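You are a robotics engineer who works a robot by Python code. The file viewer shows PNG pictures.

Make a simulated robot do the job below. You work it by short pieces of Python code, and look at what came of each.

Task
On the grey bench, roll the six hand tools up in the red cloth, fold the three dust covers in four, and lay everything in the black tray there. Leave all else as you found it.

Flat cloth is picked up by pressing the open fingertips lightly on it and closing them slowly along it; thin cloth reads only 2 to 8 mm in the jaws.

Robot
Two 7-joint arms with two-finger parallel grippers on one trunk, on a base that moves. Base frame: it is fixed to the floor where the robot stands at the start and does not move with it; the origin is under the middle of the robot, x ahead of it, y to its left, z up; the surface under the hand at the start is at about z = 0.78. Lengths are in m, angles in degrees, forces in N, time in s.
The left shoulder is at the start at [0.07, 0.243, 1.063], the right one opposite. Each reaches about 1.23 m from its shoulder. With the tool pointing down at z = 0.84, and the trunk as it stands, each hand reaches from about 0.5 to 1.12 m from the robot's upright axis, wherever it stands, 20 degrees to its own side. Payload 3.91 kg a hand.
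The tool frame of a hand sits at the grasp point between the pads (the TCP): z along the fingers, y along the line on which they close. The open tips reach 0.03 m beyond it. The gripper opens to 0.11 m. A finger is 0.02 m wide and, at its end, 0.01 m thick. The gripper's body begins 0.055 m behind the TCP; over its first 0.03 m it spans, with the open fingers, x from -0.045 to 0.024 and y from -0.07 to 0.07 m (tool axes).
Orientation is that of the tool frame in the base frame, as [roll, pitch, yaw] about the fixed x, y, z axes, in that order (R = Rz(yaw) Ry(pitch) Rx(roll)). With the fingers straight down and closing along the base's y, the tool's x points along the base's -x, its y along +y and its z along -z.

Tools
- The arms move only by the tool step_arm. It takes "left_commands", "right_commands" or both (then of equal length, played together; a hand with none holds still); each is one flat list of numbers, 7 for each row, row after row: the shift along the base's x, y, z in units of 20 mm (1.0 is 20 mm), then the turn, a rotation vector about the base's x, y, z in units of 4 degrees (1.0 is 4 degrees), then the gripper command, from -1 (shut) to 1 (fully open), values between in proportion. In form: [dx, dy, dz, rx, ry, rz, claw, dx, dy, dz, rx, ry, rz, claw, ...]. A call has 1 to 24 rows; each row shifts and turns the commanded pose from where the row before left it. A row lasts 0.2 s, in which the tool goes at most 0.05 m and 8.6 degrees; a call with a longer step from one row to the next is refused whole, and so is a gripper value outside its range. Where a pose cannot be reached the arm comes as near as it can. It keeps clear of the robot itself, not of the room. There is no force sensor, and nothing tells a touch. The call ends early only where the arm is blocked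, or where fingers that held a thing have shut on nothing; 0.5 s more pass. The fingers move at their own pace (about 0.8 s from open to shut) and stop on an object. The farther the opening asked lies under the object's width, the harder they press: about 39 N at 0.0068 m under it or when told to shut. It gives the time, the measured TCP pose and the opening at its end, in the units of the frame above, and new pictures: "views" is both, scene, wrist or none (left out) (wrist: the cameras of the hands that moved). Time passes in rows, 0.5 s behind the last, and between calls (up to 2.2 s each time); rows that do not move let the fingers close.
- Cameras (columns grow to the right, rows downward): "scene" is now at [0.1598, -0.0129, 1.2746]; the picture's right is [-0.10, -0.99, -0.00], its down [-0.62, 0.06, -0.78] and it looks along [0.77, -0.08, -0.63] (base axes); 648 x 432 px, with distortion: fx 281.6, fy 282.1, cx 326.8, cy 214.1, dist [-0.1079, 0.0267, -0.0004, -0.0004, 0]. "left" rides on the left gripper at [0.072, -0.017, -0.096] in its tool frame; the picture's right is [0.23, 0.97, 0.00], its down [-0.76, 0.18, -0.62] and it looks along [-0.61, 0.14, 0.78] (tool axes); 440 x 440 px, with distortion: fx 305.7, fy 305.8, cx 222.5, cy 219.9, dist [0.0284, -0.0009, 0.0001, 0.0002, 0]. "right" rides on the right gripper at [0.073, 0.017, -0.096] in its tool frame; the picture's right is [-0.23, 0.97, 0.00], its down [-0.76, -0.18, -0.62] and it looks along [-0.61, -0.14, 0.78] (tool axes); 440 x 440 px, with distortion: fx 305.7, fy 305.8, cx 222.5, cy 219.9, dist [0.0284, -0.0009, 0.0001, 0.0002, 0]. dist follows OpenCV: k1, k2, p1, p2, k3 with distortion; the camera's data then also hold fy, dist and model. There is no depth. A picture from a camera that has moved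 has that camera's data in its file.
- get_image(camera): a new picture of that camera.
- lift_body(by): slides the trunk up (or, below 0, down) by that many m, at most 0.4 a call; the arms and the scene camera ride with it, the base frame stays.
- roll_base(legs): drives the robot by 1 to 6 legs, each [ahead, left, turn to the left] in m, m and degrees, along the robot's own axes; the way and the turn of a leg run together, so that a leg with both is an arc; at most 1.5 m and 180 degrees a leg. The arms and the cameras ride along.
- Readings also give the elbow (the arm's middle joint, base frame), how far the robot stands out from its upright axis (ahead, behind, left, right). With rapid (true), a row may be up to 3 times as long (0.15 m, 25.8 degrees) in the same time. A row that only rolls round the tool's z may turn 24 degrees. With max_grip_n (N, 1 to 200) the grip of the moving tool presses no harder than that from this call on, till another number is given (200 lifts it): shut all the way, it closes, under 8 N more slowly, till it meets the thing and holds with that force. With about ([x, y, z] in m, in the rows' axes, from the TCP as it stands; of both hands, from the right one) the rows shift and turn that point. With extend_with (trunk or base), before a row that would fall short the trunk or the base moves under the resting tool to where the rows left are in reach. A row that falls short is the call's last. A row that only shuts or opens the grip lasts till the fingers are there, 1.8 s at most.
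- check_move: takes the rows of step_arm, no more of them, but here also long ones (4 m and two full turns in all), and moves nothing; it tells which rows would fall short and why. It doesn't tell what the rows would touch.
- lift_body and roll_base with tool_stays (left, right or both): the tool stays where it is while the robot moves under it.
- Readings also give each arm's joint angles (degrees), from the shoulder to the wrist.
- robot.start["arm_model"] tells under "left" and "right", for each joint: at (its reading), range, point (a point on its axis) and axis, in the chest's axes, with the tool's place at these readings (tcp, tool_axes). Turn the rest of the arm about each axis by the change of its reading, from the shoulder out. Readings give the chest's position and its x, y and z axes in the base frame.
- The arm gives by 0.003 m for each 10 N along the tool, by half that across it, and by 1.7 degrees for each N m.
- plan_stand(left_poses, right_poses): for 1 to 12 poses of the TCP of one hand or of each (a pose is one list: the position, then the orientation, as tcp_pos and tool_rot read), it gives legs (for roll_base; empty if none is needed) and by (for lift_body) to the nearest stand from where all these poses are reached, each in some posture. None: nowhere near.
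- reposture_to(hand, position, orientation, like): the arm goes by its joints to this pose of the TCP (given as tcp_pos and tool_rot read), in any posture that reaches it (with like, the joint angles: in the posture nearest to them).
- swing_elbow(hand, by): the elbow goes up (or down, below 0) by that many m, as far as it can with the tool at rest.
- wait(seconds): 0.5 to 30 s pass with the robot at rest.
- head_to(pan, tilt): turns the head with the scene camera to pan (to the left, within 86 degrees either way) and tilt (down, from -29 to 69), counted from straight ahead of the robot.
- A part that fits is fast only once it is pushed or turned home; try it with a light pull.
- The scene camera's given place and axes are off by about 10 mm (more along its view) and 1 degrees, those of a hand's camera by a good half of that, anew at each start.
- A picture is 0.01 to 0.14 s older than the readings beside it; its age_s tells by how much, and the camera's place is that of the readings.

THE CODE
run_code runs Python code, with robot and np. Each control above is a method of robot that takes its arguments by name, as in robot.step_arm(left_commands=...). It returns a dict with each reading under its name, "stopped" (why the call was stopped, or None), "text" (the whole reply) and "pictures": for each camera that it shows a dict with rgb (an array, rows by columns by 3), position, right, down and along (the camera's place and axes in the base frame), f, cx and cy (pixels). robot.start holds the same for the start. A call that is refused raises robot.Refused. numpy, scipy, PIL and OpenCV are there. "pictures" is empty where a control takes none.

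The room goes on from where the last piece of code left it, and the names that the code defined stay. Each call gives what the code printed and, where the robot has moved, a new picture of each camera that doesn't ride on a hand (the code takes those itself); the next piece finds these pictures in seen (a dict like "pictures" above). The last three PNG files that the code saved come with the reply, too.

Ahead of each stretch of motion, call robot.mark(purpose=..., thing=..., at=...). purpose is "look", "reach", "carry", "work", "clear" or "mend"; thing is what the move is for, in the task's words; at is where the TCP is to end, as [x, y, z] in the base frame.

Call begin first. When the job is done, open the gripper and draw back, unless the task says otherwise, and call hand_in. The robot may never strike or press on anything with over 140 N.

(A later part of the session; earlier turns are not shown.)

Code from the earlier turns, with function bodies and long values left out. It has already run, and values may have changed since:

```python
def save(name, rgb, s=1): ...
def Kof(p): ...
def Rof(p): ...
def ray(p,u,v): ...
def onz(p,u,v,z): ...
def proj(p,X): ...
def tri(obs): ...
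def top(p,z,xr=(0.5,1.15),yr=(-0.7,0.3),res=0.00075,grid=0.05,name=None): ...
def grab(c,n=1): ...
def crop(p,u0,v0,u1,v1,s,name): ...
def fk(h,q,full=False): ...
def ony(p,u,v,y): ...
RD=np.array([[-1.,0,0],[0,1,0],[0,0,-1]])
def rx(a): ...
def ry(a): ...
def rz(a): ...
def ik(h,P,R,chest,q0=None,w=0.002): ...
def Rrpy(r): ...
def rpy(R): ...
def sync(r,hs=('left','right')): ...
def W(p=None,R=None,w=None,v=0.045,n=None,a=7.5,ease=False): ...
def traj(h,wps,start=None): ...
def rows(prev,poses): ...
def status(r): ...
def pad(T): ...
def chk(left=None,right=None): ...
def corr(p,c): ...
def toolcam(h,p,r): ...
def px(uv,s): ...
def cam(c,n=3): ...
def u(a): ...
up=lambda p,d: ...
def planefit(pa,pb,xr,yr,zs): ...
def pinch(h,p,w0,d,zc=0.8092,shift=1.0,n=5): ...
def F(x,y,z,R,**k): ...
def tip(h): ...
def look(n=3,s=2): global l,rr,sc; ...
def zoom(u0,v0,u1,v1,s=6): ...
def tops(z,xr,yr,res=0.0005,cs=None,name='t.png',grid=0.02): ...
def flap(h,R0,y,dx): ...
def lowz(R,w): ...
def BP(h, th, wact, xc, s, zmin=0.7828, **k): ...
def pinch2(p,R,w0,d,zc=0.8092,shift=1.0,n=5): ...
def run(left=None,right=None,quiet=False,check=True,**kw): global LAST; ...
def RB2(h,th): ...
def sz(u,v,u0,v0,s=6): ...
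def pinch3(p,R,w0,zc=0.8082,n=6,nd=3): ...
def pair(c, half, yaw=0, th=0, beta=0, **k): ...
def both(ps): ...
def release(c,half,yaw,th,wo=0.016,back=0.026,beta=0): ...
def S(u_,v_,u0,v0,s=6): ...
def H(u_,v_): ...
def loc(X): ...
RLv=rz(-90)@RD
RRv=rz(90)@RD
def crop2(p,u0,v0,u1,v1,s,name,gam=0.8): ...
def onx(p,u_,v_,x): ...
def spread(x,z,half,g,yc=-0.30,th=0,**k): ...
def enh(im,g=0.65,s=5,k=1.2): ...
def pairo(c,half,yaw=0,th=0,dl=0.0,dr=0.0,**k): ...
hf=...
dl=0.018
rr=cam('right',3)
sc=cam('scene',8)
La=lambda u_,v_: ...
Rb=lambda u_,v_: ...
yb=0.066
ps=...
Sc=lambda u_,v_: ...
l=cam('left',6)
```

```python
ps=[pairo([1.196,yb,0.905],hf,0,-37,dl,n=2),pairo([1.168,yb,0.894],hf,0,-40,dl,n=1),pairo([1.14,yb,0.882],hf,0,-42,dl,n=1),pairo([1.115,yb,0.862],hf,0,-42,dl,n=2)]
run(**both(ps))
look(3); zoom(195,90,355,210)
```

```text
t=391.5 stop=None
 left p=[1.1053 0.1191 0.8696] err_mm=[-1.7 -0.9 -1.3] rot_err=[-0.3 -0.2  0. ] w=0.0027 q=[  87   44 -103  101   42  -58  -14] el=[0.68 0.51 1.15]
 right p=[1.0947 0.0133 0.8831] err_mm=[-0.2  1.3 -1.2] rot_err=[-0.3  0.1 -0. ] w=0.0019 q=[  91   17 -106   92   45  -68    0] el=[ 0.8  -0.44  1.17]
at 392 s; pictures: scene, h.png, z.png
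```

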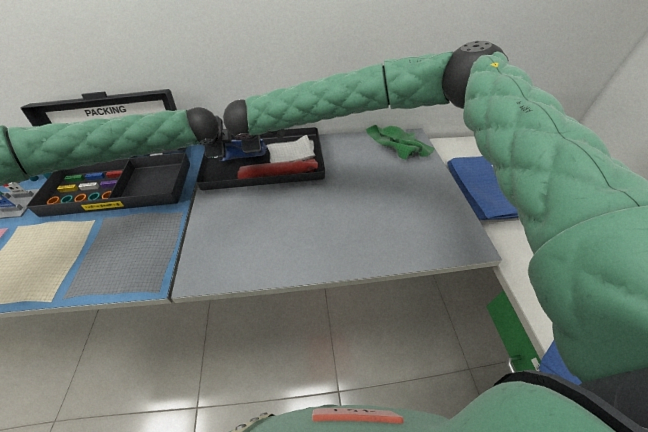

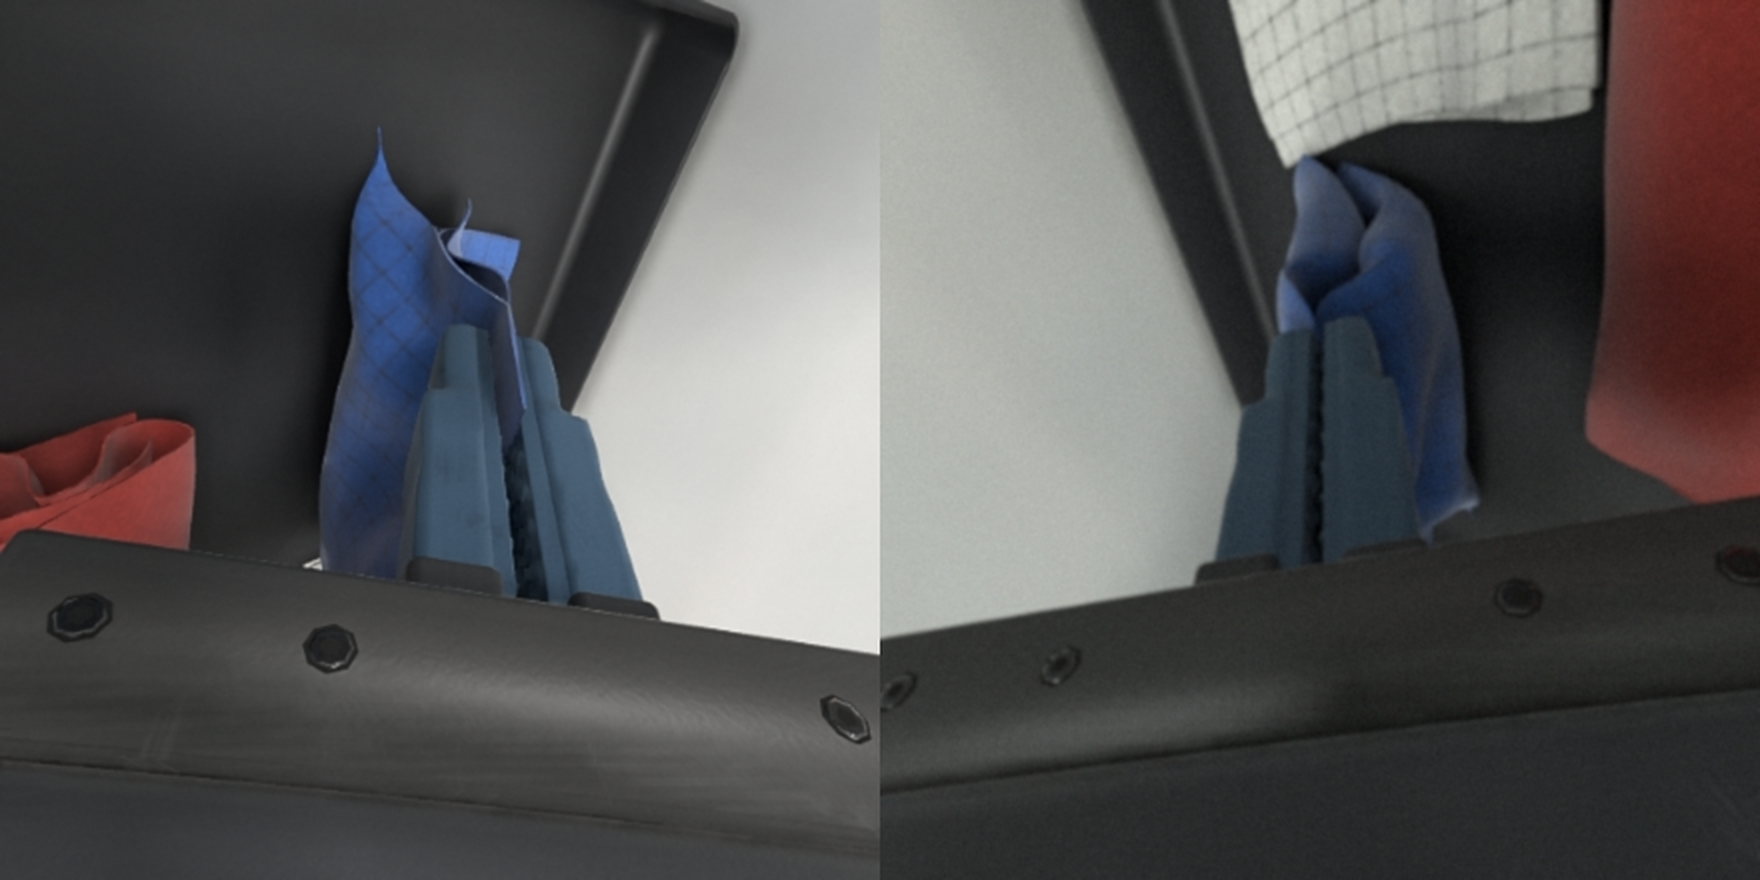

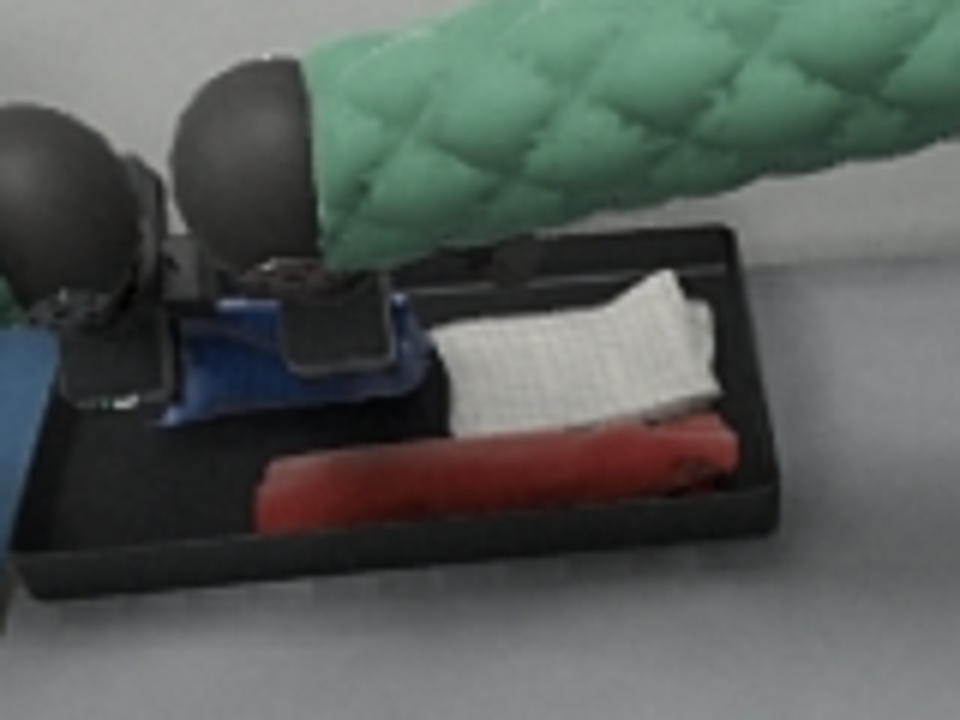

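```python
print(tri([H(379,127),Sc(152,425)]), tri([H(379,127),H(1479,503)]))
for nm,p in [('inner end',H(520,240)),('far outer c',H(470,200)),('R far',H(1303,155)),('R near',H(1340,163))]:
    print(nm,onz(*p,0.787).round(3),onz(*p,0.80).round(3))
print(tip('left'),tip('right'))
l=cam('left',6); crop2(l,140,50,290,220,7,'a.png',gam=0.45)
```

```text
(array([1.13688034, 0.15103304, 0.781063  ]), [np.float64(0.0003972617565449622), np.float64(0.00039726175654504736)]) (array([1.13718146, 0.15045064, 0.77719051]), [np.float64(0.0018461108041404428), np.float64(0.0018461108041406826)])
inner end [1.204 0.117 0.787] [1.187 0.124 0.8  ]
far outer c [1.172 0.133 0.787] [1.158 0.138 0.8  ]
R far [ 1.185 -0.011  0.787] [ 1.171 -0.016  0.8  ]
R near [ 1.168 -0.008  0.787] [ 1.155 -0.013  0.8  ]
[1.12704435 0.12       0.84862339] [1.115 0.012 0.862]
at 392 s; pictures: a.png
```

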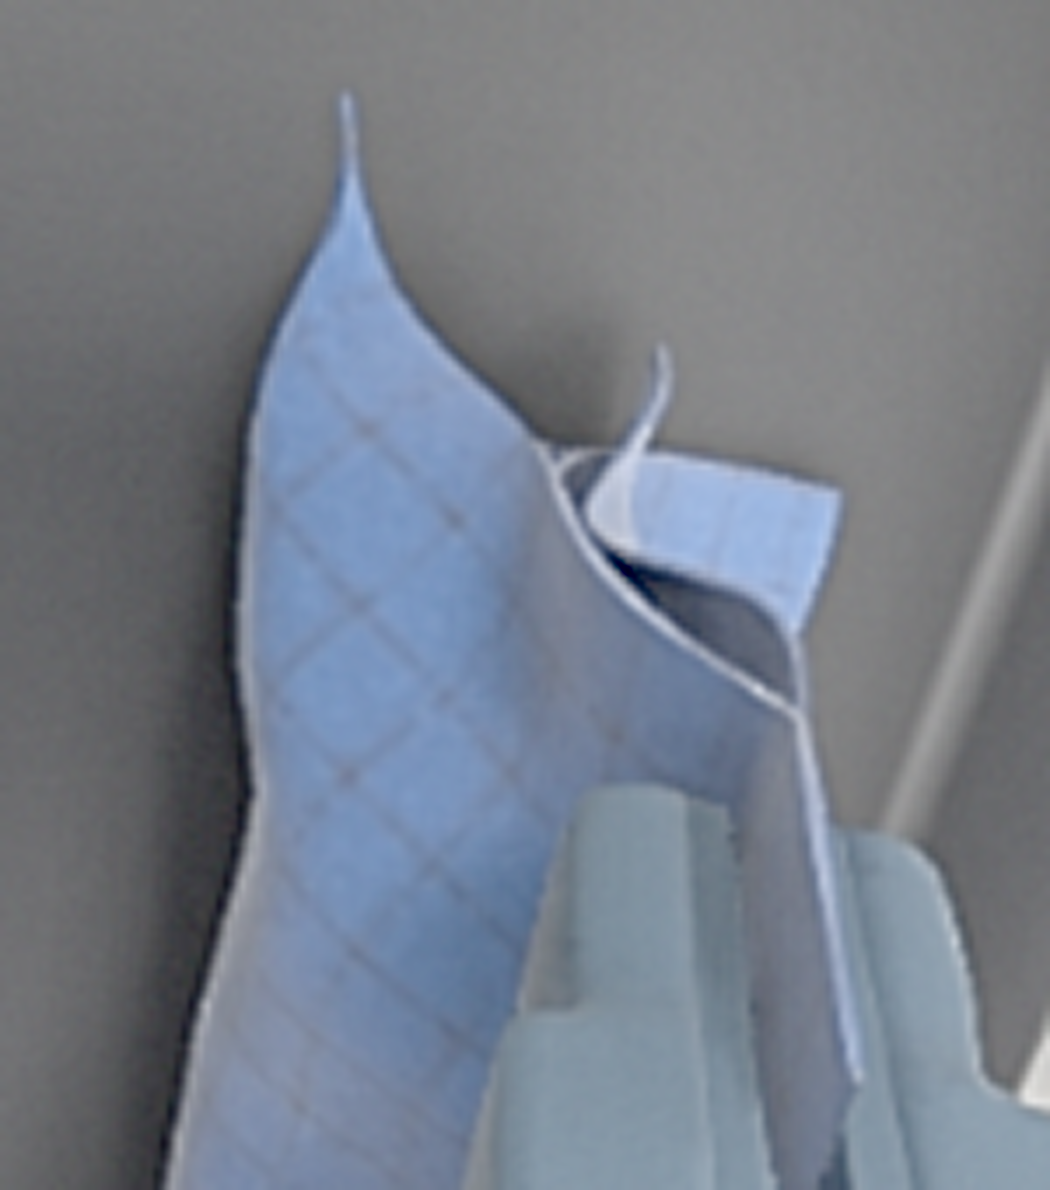

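```python
Rl=ry(-42)@RLv; Rr=ry(-42)@RRv
L_=traj('left',[F(1.103,0.12,0.831,Rl,n=2),F(1.078,0.119,0.807,Rl,n=2),F(1.068,0.118,0.797,Rl,n=1),F(1.095,0.12,0.7945,Rl,n=2),F(1.116,0.121,0.7935,Rl,n=2)])
R_=traj('right',[F(1.096,0.012,0.845,Rr,n=2),F(1.08,0.012,0.83,Rr,n=2),F(1.076,0.012,0.826,Rr,n=1),F(1.09,0.013,0.812,Rr,n=2),F(1.102,0.013,0.805,Rr,n=2)])
run(left=L_,right=R_)
look(3); zoom(195,90,355,210)
```

```text
t=393.8 stop=None
 left p=[1.0945 0.1197 0.8163] err_mm=[-1.4 -1.3  0.5] rot_err=[-0.2 -0.2 -0.1] w=0.0027 q=[  83   43 -104  100   37  -56  -11] el=[0.68 0.51 1.12]
 right p=[1.081  0.0139 0.8261] err_mm=[-0.9  0.9 -1.2] rot_err=[-0.3  0.1 -0. ] w=0.0019 q=[  87   16 -108   91   41  -67    4] el=[ 0.8  -0.44  1.14]
at 394 s; pictures: scene, h.png, z.png
```

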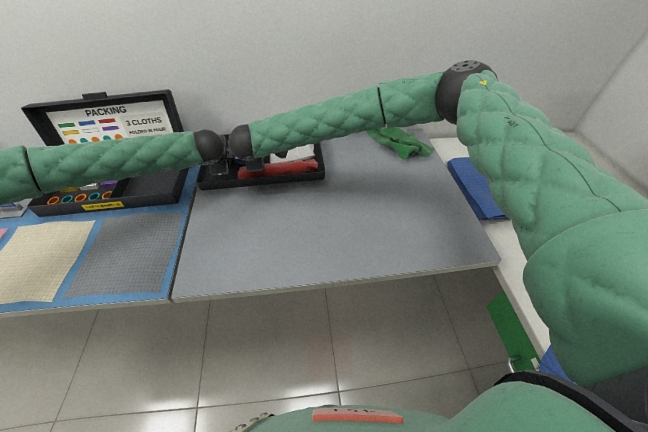

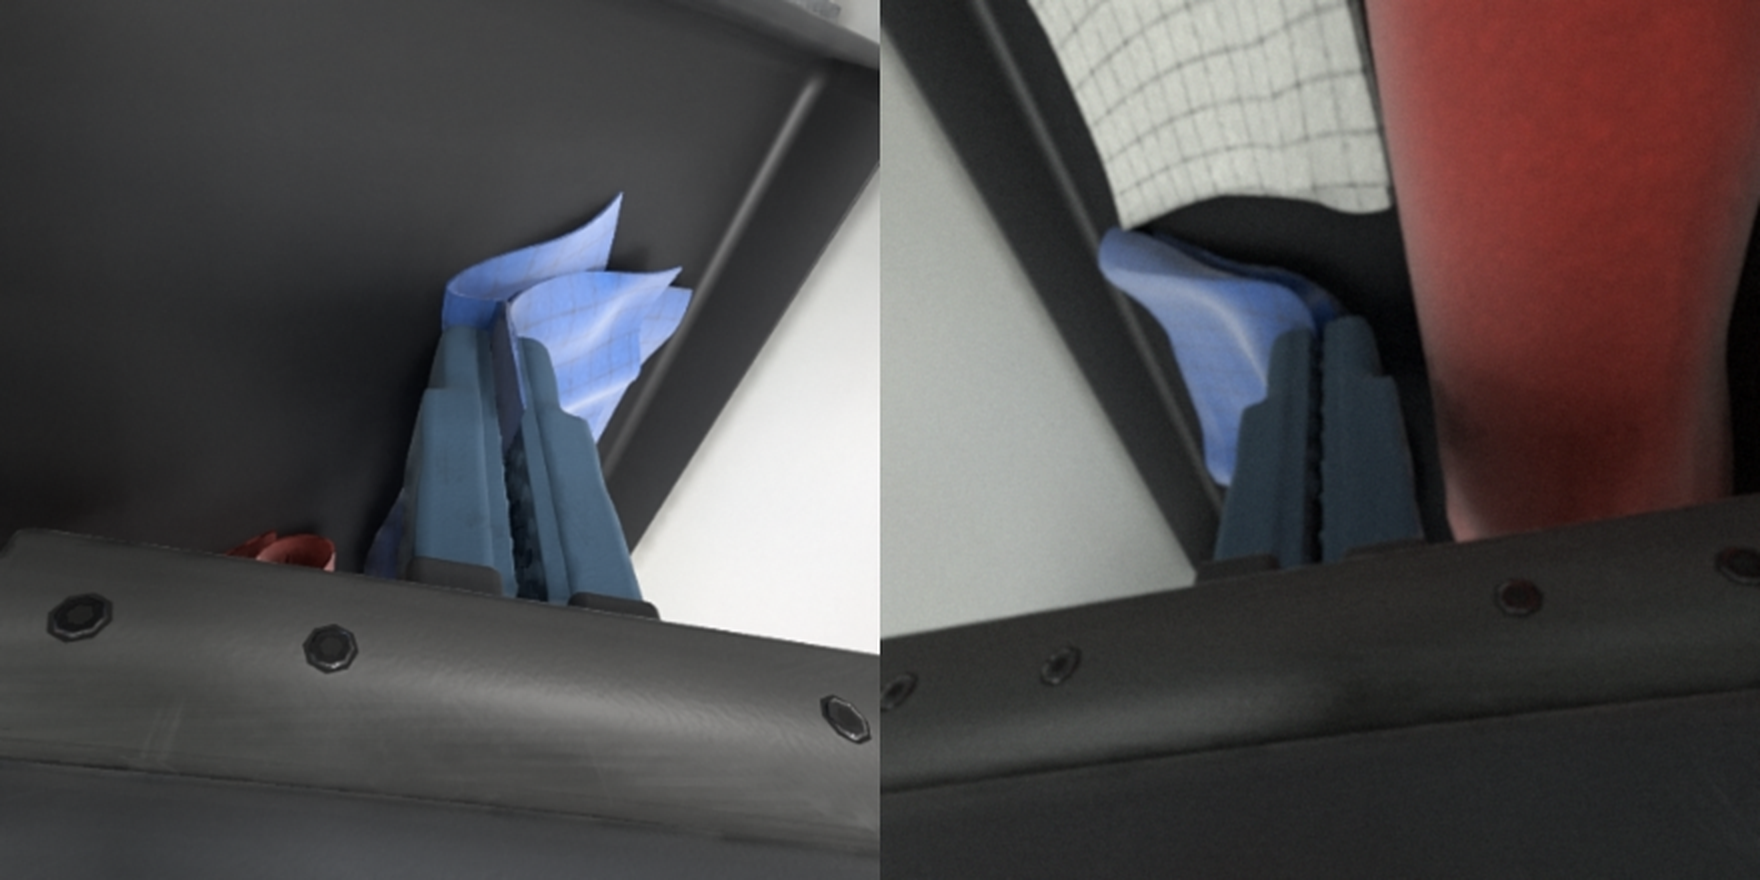

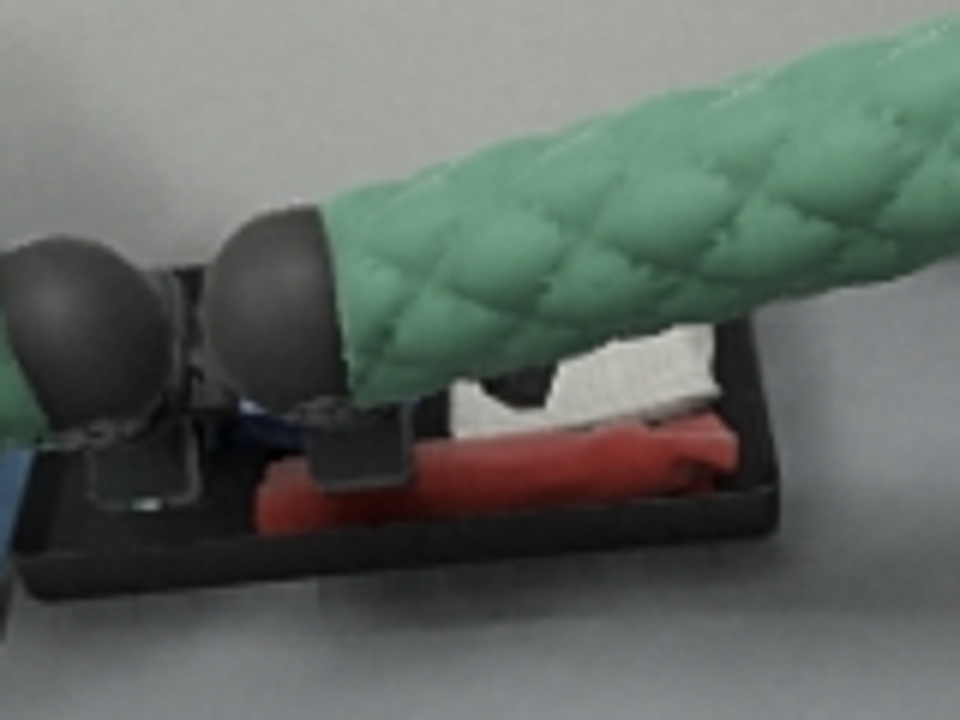

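```python
robot.mark(purpose='clear',thing='blue dust cover',at=[1.06,0.12,0.90])
L_=traj('left',[F(1.112,0.121,0.795,Rl,n=1),F(1.117,0.121,0.7995,Rl,w=0.016,n=2),W(n=1),F(1.078,0.122,0.822,Rl,n=4),F(1.07,0.12,0.885,ry(-25)@RLv,w=0.03,n=3)])
R_=traj('right',[F(1.096,0.013,0.806,Rr,n=1),F(1.101,0.013,0.8105,Rr,w=0.016,n=2),W(n=1),F(1.081,0.013,0.833,Rr,n=4),F(1.07,0.0,0.885,ry(-25)@RRv,w=0.03,n=3)])
run(left=L_,right=R_)
look(4); tops(0.792,(1.04,1.26),(-0.05,0.19),res=0.0003,cs=[l,rr])
```

```text
t=396.6 stop=None
 left p=[1.056  0.1189 0.9109] err_mm=[-1.3 -1.1 -1.3] rot_err=[-0.3  0.1 -0. ] w=0.0305 q=[  92   45 -102  103   65  -67  -24] el=[0.68 0.52 1.19]
 right p=[1.0564e+00 1.0000e-03 9.1140e-01] err_mm=[-0.9  1.  -0.8] rot_err=[-0.2 -0.   0.2] w=0.0300 q=[  93   19 -103   93   66  -72   -9] el=[ 0.79 -0.46  1.2 ]
at 397 s; pictures: scene, h.png, t.png
```

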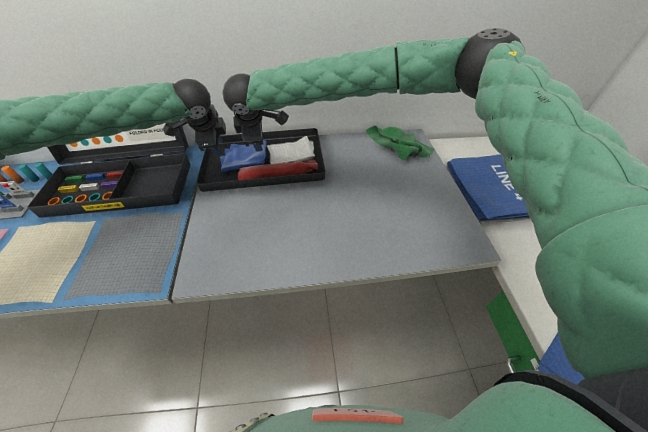

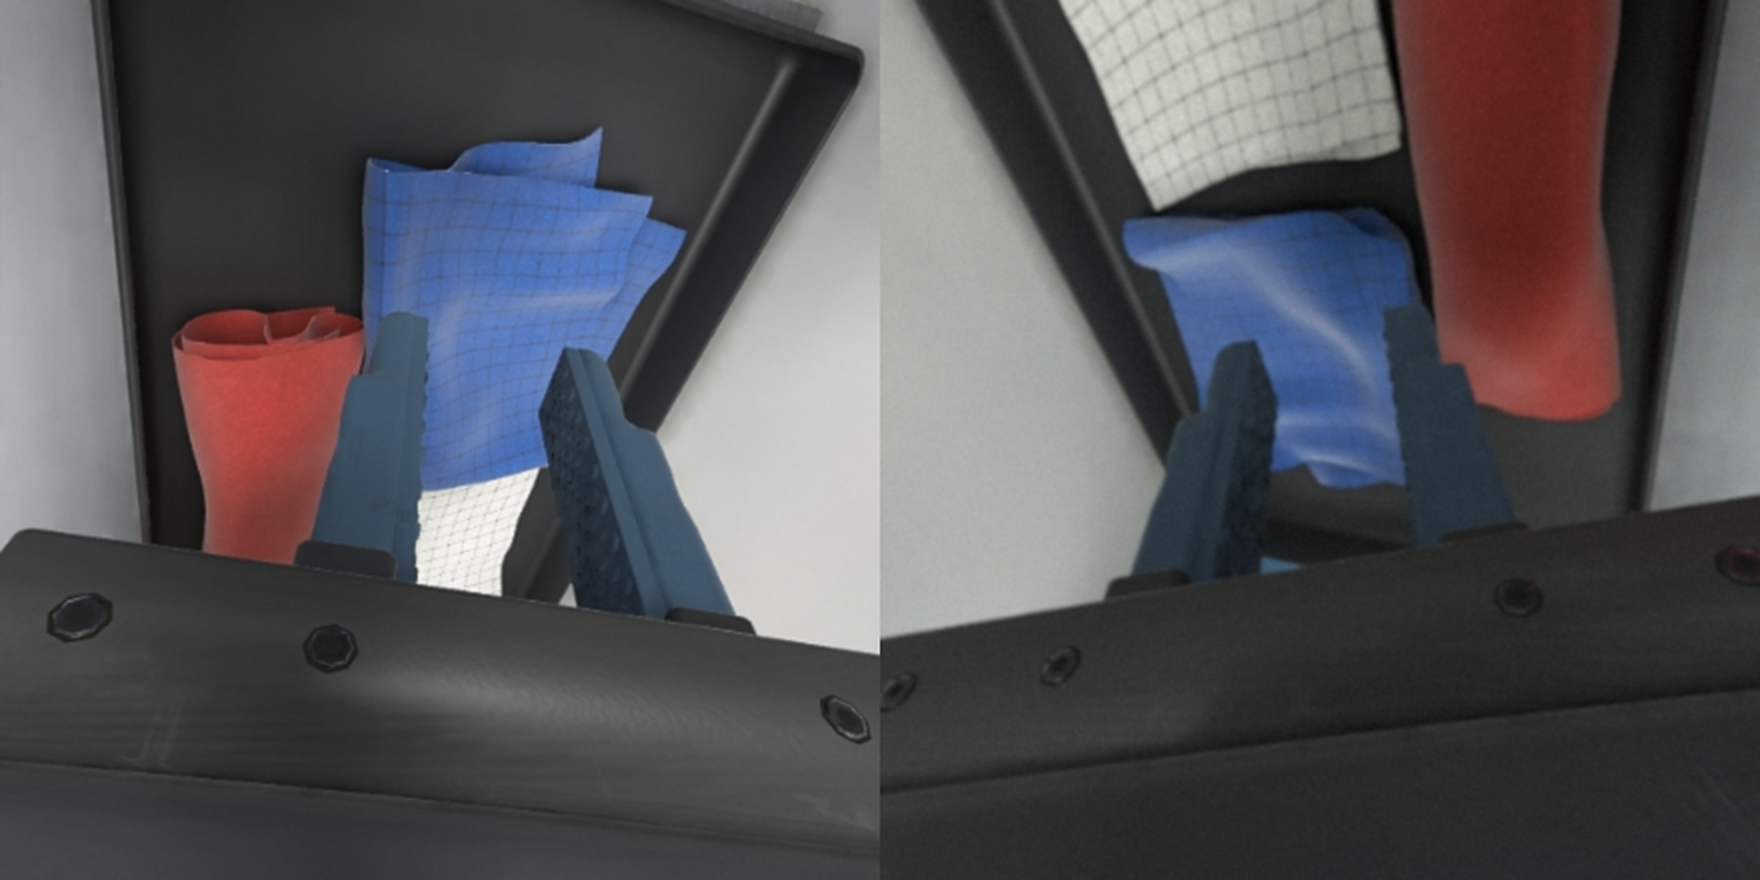

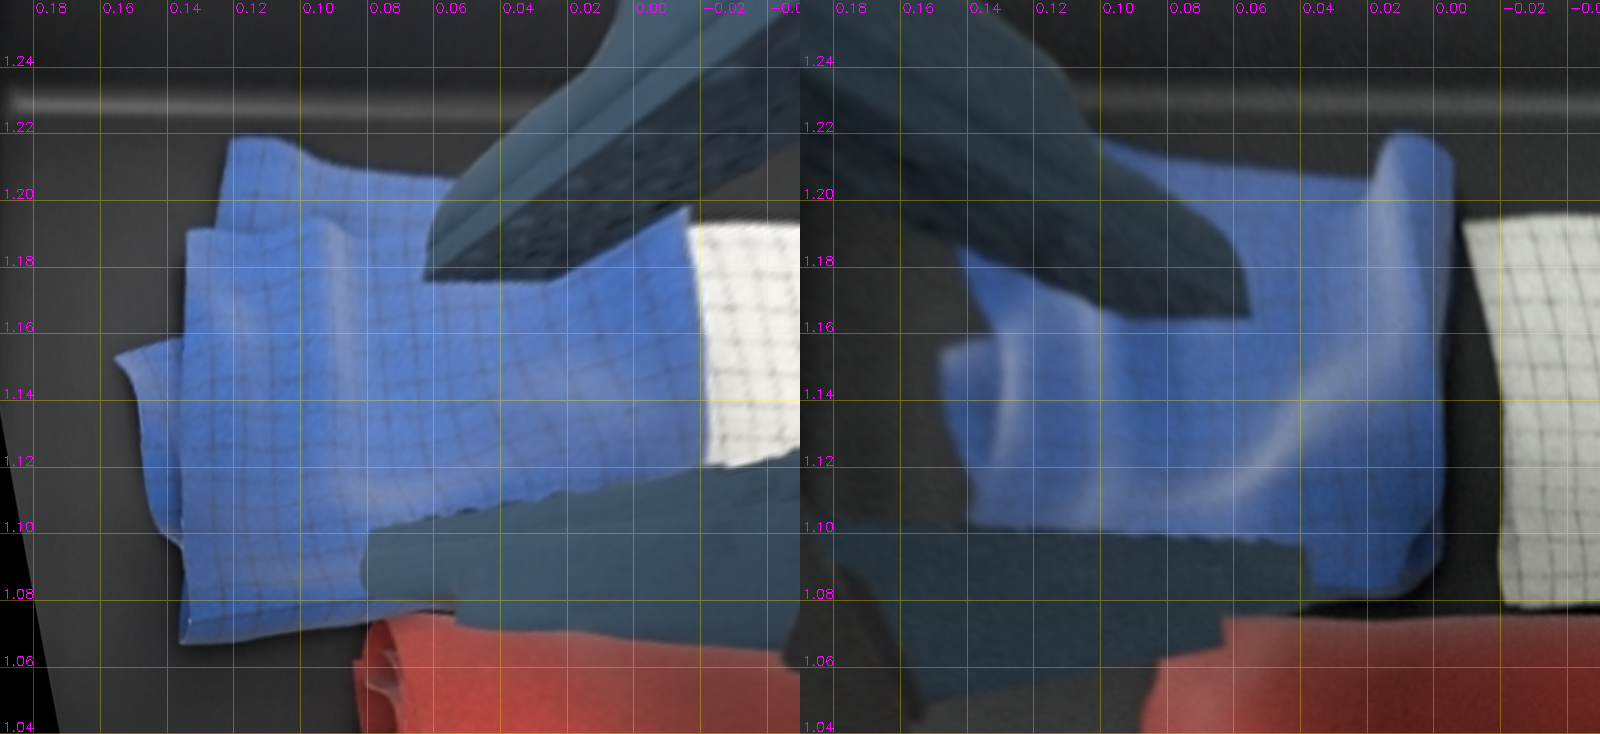

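```python
l=cam('left',6); rr=cam('right',6); sc=cam('scene',10)
crop2(l,165,50,355,260,5,'a.png',gam=0.6); crop2(sc,212,135,277,180,18,'c.png',gam=0.5); crop2(rr,105,90,285,260,6,'b.png',gam=0.6)
```

```text
at 397 s; pictures: a.png, c.png, b.png
```

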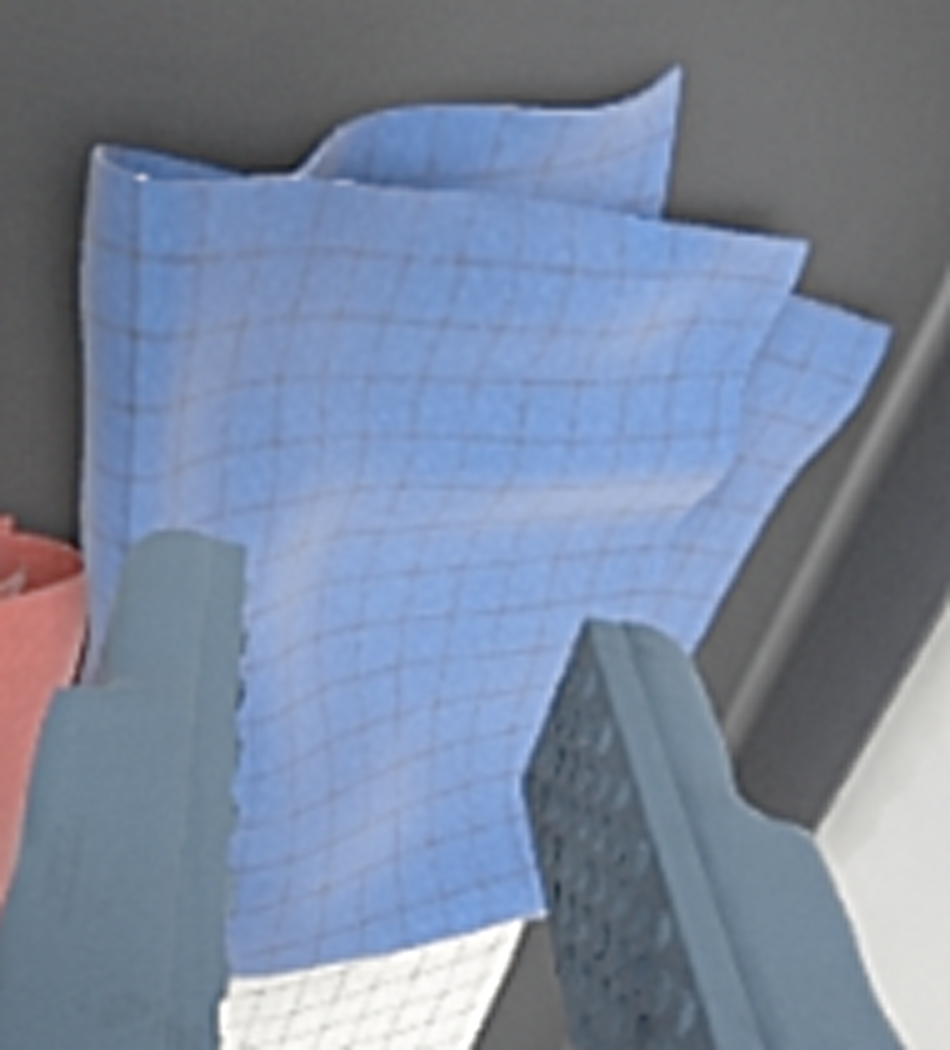

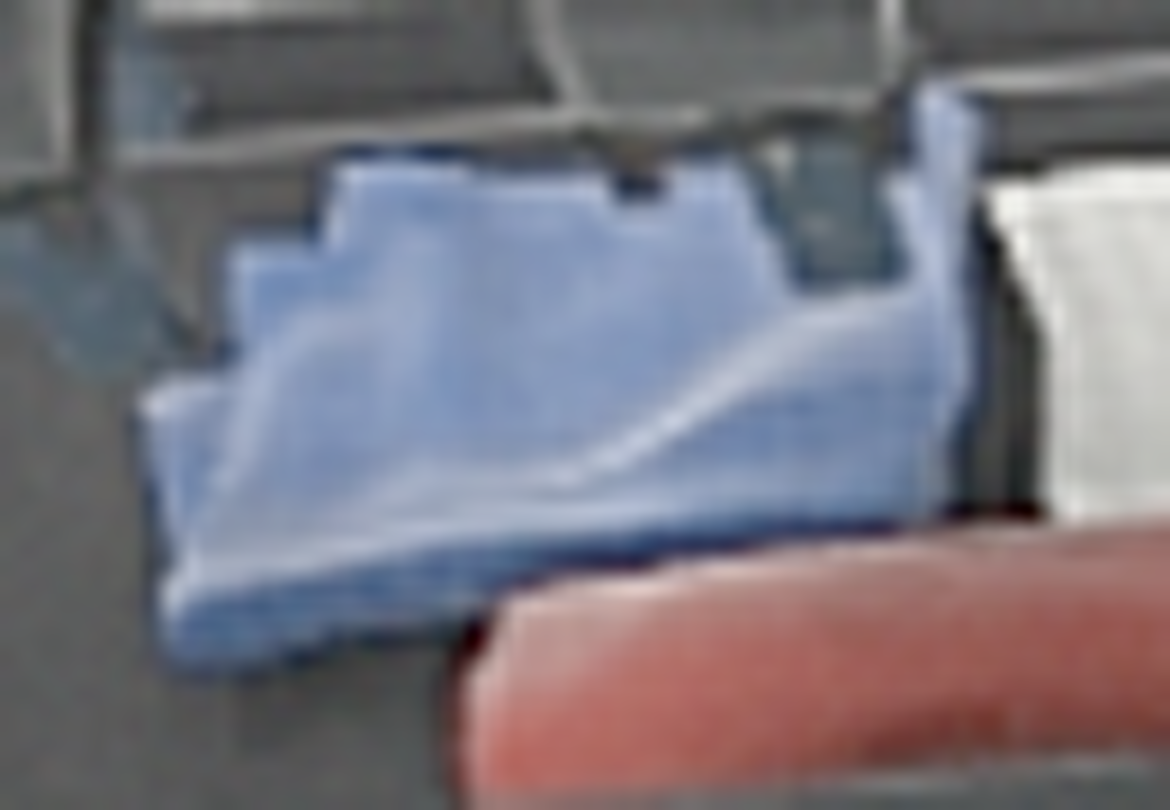

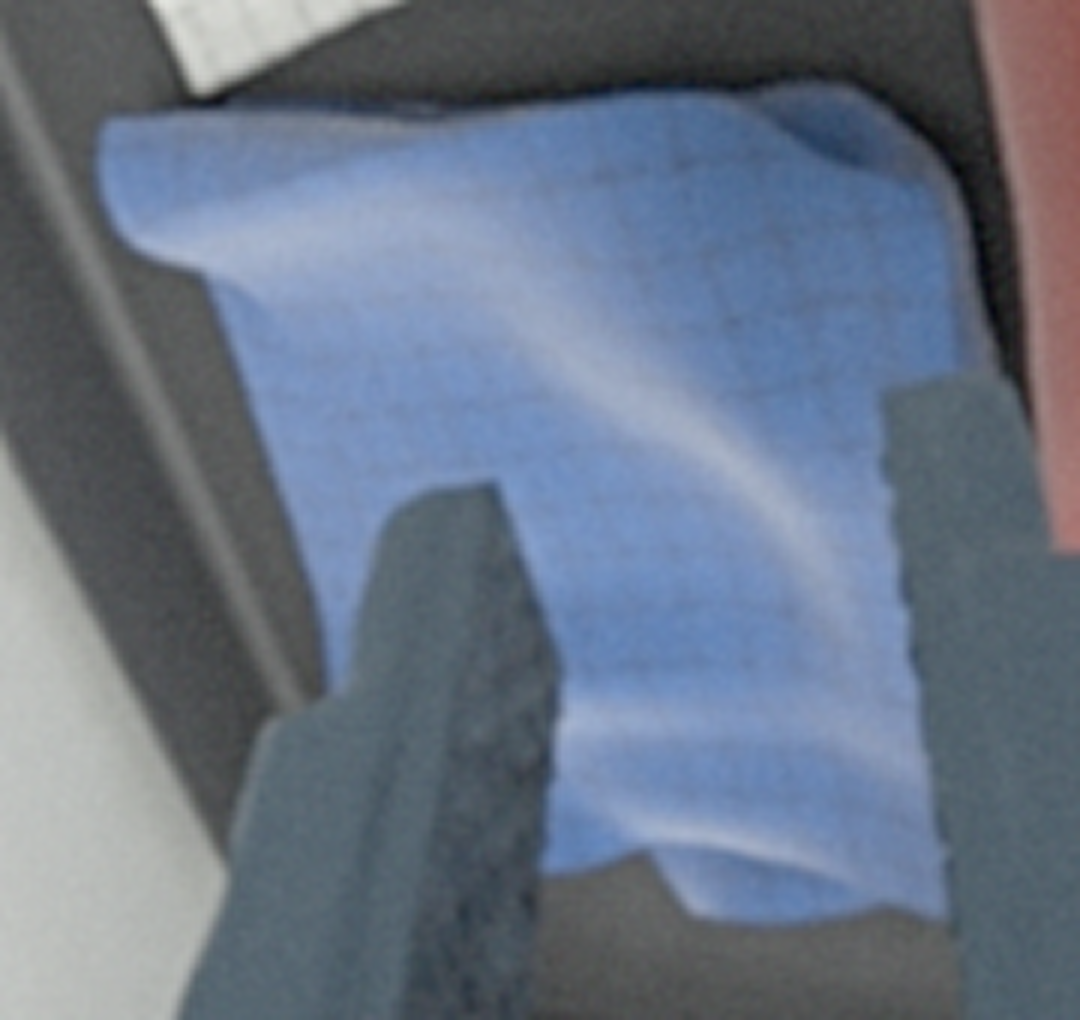

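```python
La=lambda u_,v_:(l,*S(u_,v_,165,50,5)); Rb=lambda u_,v_:(rr,*S(u_,v_,105,90,6)); Sc=lambda u_,v_:(sc,*S(u_,v_,212,135,18))
for nm,ob in [('bottom outer',[La(681,66),Sc(138,400),Rb(695,915)]),('top outer',[La(808,242),Sc(228,248)]),('inner',[La(890,327),Sc(338,162)]),('crease left',[La(97,147),Sc(165,640)]),('crease left top',[La(143,178),Sc(185,570)]),('R top',[Rb(105,150),Sc(945,88)])]:
    X,res=tri(ob); print(nm,X.round(3),np.round(res,4))
```

```text
bottom outer [1.159 0.155 0.785] [0.0005 0.001  0.0008]
top outer [1.182 0.137 0.8  ] [0.0003 0.0003]
inner [1.219 0.121 0.792] [0.0004 0.0004]
crease left [1.066 0.137 0.798] [0.0012 0.0012]
crease left top [1.071 0.134 0.806] [0.0042 0.0042]
R top [ 1.208 -0.003  0.801] [0.0023 0.0023]
at 397 s; pictures: none, as the robot has not moved
```

```python
L_=traj('left',[F(1.05,0.0,0.92,ry(-12)@RLv,w=0.05,n=3),F(1.04,-0.25,0.925,RLv,w=0.07,n=6),F(1.07,-0.38,0.92,RLv,n=4)])
R_=traj('right',[F(1.05,-0.13,0.92,ry(-12)@RRv,w=0.05,n=3),F(1.05,-0.40,0.925,RRv,w=0.07,n=6),F(1.09,-0.54,0.92,RRv,n=4)])
chk(L_,R_);
print(robot.plan_stand(left_poses=[[1.12,-0.45,0.81,180,0,90],[1.2,0.12,0.93,180,-34,90]],right_poses=[[1.1,-0.57,0.81,180,0,-90],[0.69,-0.4,0.82,180,0,-135]]))
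```

```text
every row is in reach
{'stopped': None, 'text': 'legs: [[0.15, -0.15, 0.0], [0.0, 0.0, -15.0]]\nby: 0.1', 'legs': [[0.15, -0.15, 0.0], [0.0, 0.0, -15.0]], 'by': 0.1, 'pictures': {}}
at 397 s; pictures: scene
```

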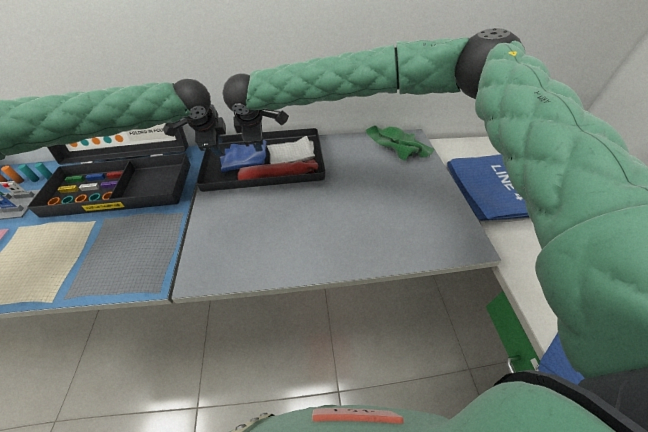

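```python
Rp=ry(-32)@rx(20)@RRv; Rs=ry(-15)@RD
R_=traj('right',[F(1.16,0.04,0.86,Rp,w=0.0,n=6),F(1.2,0.073,0.812,Rp,n=4),F(1.203,0.075,0.7935,Rp,n=3)])
L_=traj('left',[F(1.12,0.15,0.87,ry(-18)@rz(-30)@RD,w=0.0,n=8),F(1.15,0.152,0.815,Rs,n=4),F(1.153,0.1515,0.7865,Rs,n=3),F(1.195,0.149,0.7865,Rs,n=6)])
chk(L_,R_);
```

```text
every row is in reach
at 397 s; pictures: scene
```

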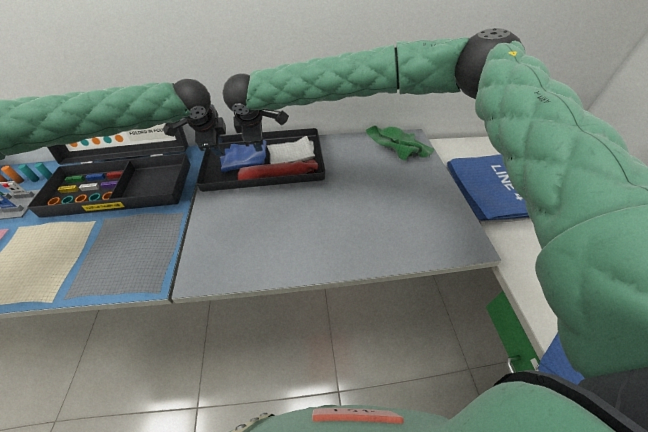

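```python
robot.mark(purpose='mend',thing='blue dust cover',at=[1.187,0.149,0.815])
R_=traj('right',[F(1.16,0.04,0.86,Rp,w=0.0,n=6),F(1.2,0.073,0.812,Rp,n=4),F(1.203,0.075,0.7935,Rp,n=3)])
L_=traj('left',[F(1.12,0.145,0.87,ry(-18)@rz(-30)@RD,w=0.0,n=8),F(1.15,0.152,0.808,Rs,n=5)])
run(left=L_,right=R_)
look(3)
```

```text
t=399.7 stop=None
 left p=[1.1416 0.1505 0.8359] err_mm=[-0.6 -1.5 -1.1] rot_err=[ 0.2 -0.1  0.1] w=0.0000 q=[ 82  39 -94  84  73 -70  48] el=[0.71 0.47 1.12]
 right p=[1.1873 0.0662 0.8179] err_mm=[-0.8  1.5  0.5] rot_err=[-0.3 -0.1  0.3] w=0.0000 q=[ 82  12 -99  70  64 -44 -26] el=[ 0.8  -0.4   1.09]
at 400 s; pictures: scene, h.png
```

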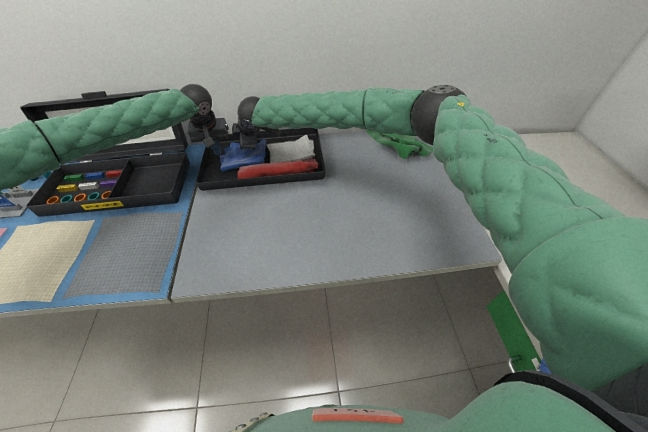

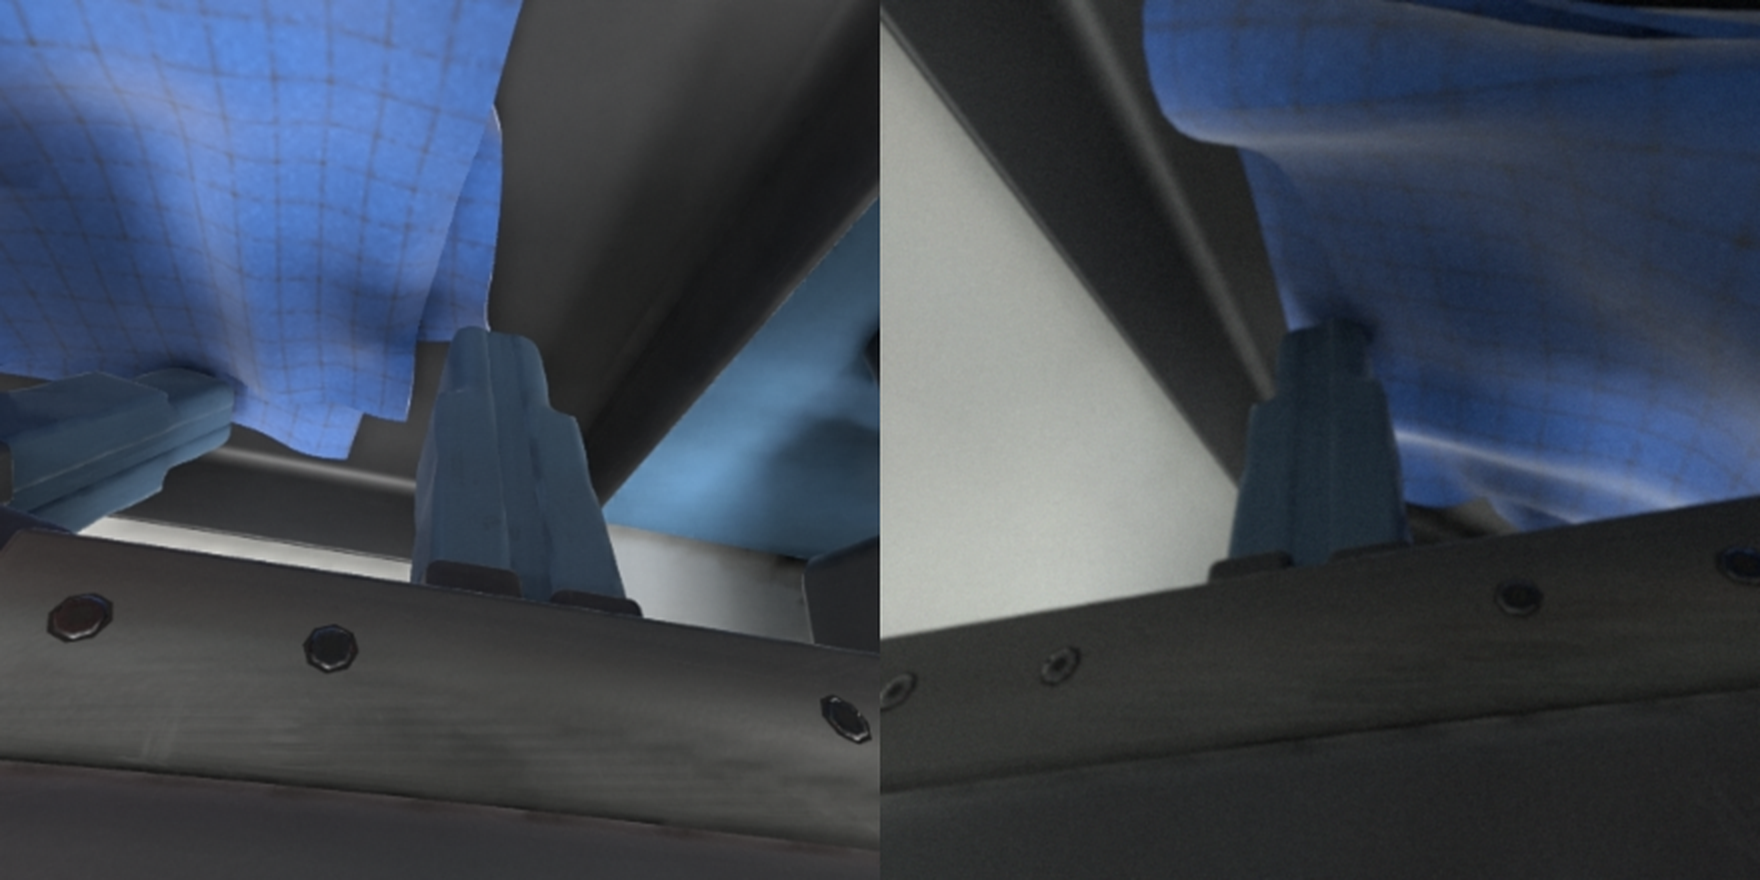

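```python
print(onz(*H(435,340),0.786),onz(*H(490,300),0.786),onz(*H(420,320),0.80),onz(*H(405,420),0.80))
L_=traj('left',[F(1.154,0.152,0.7865,Rs,n=3),W(n=1),F(1.197,0.149,0.7865,Rs,n=7),W(n=1)])
run(left=L_)
look(3)
```

```text
[1.16413638 0.13987164 0.786     ] [1.14662145 0.15073811 0.786     ] [1.14541931 0.13341785 0.8       ] [1.18392245 0.13608169 0.8       ]
t=402.2 stop=None
 left p=[1.1879 0.1478 0.8167] err_mm=[-1.3 -1.2  1.2] rot_err=[ 0.2 -0.1 -0. ] w=0.0000 q=[ 81  34 -94  74  74 -68  44] el=[0.73 0.44 1.1 ]
 right p=[1.1874 0.0663 0.8179] err_mm=[-0.7  1.6  0.5] rot_err=[-0.3 -0.1  0.3] w=0.0000 q=[ 82  12 -99  70  64 -44 -26] el=[ 0.8  -0.4   1.09]
at 402 s; pictures: scene, h.png
```

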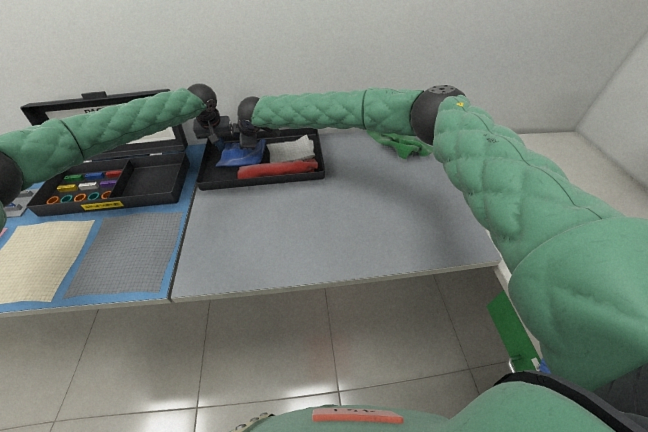

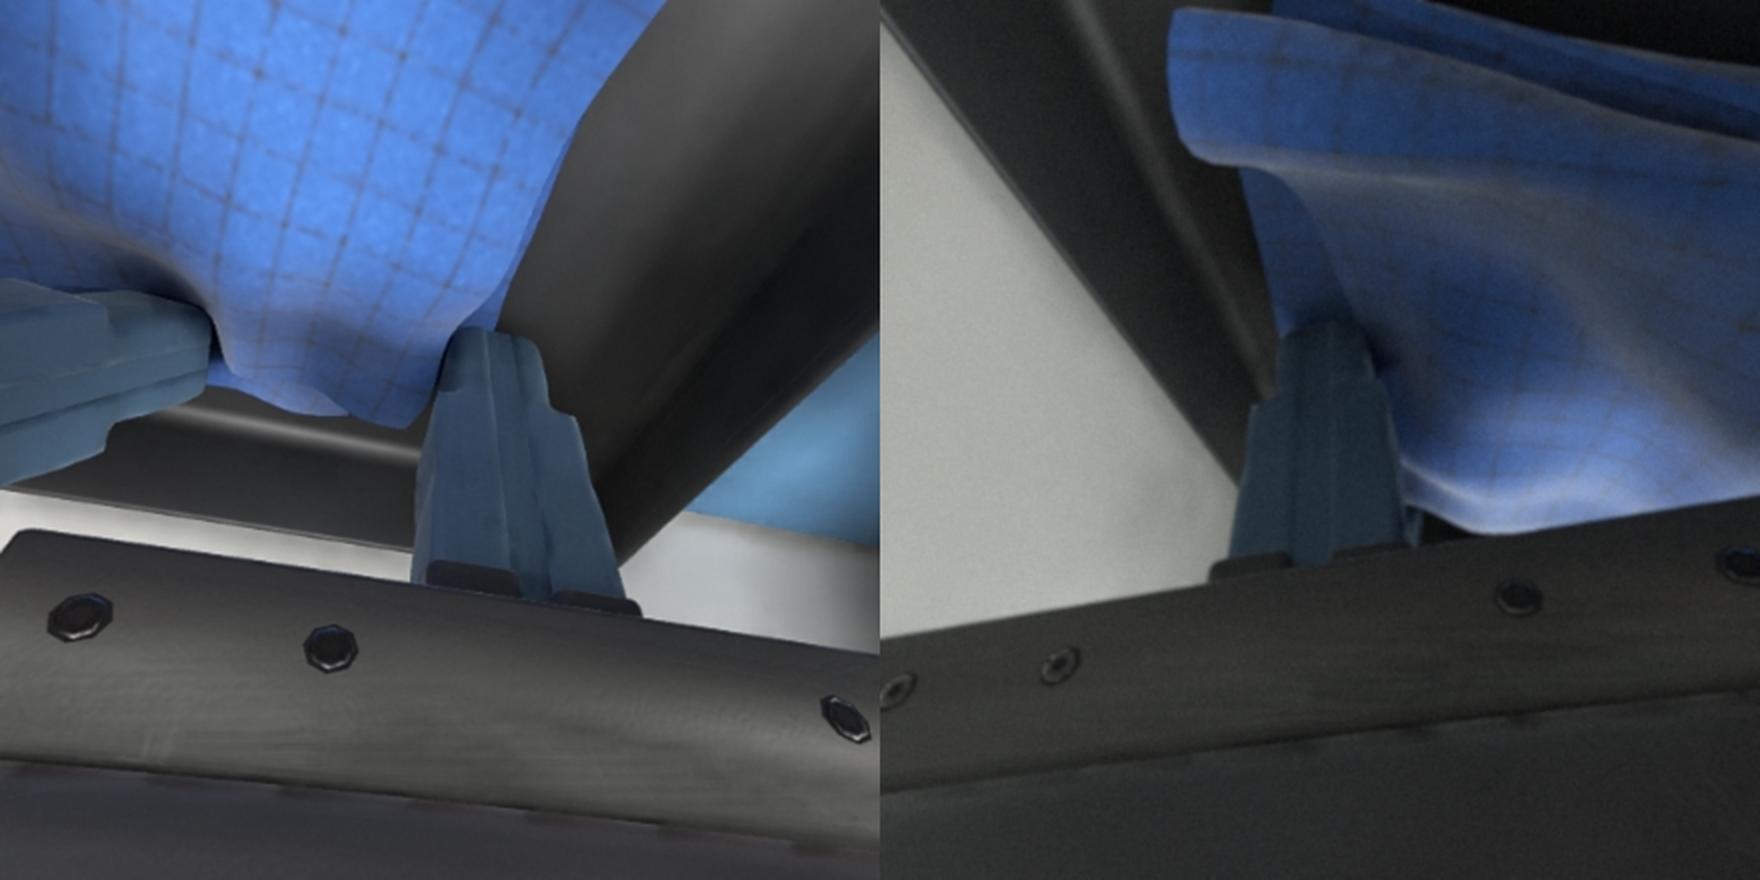

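```python
robot.mark(purpose='clear',thing='blue dust cover',at=[1.10,0.09,0.93])
L_=traj('left',[F(1.193,0.151,0.81,Rs,n=2),F(1.15,0.13,0.885,ry(-15)@rz(-30)@RD,w=0.04,n=4),F(1.10,0.09,0.91,ry(-12)@rz(-65)@RD,w=0.07,n=5)])
R_=traj('right',[F(1.197,0.07,0.82,Rp,n=2),F(1.15,0.0,0.885,ry(-22)@rx(10)@RRv,w=0.04,n=4),F(1.10,-0.05,0.91,ry(-12)@RRv,w=0.07,n=5)])
run(left=L_,right=R_)
look(4); sc=cam('scene',10); crop2(sc,212,133,277,178,18,'c.png',gam=0.5); tops(0.795,(1.04,1.26),(-0.05,0.19),res=0.0003,cs=[l,rr])
```

```text
t=404.9 stop=None
 left p=[1.0919 0.0887 0.9385] err_mm=[-1.9 -1.3 -0.8] rot_err=[-0.2 -0.4 -0.2] w=0.0699 q=[ 91  38 -96  92  80 -77 -10] el=[0.72 0.47 1.18]
 right p=[ 1.0932 -0.0496  0.9387] err_mm=[-0.6  0.4 -0.6] rot_err=[-0.2 -0.1  0. ] w=0.0699 q=[  94   20 -100   85   82  -76  -24] el=[ 0.79 -0.48  1.2 ]
at 405 s; pictures: scene, h.png, c.png, t.png
```

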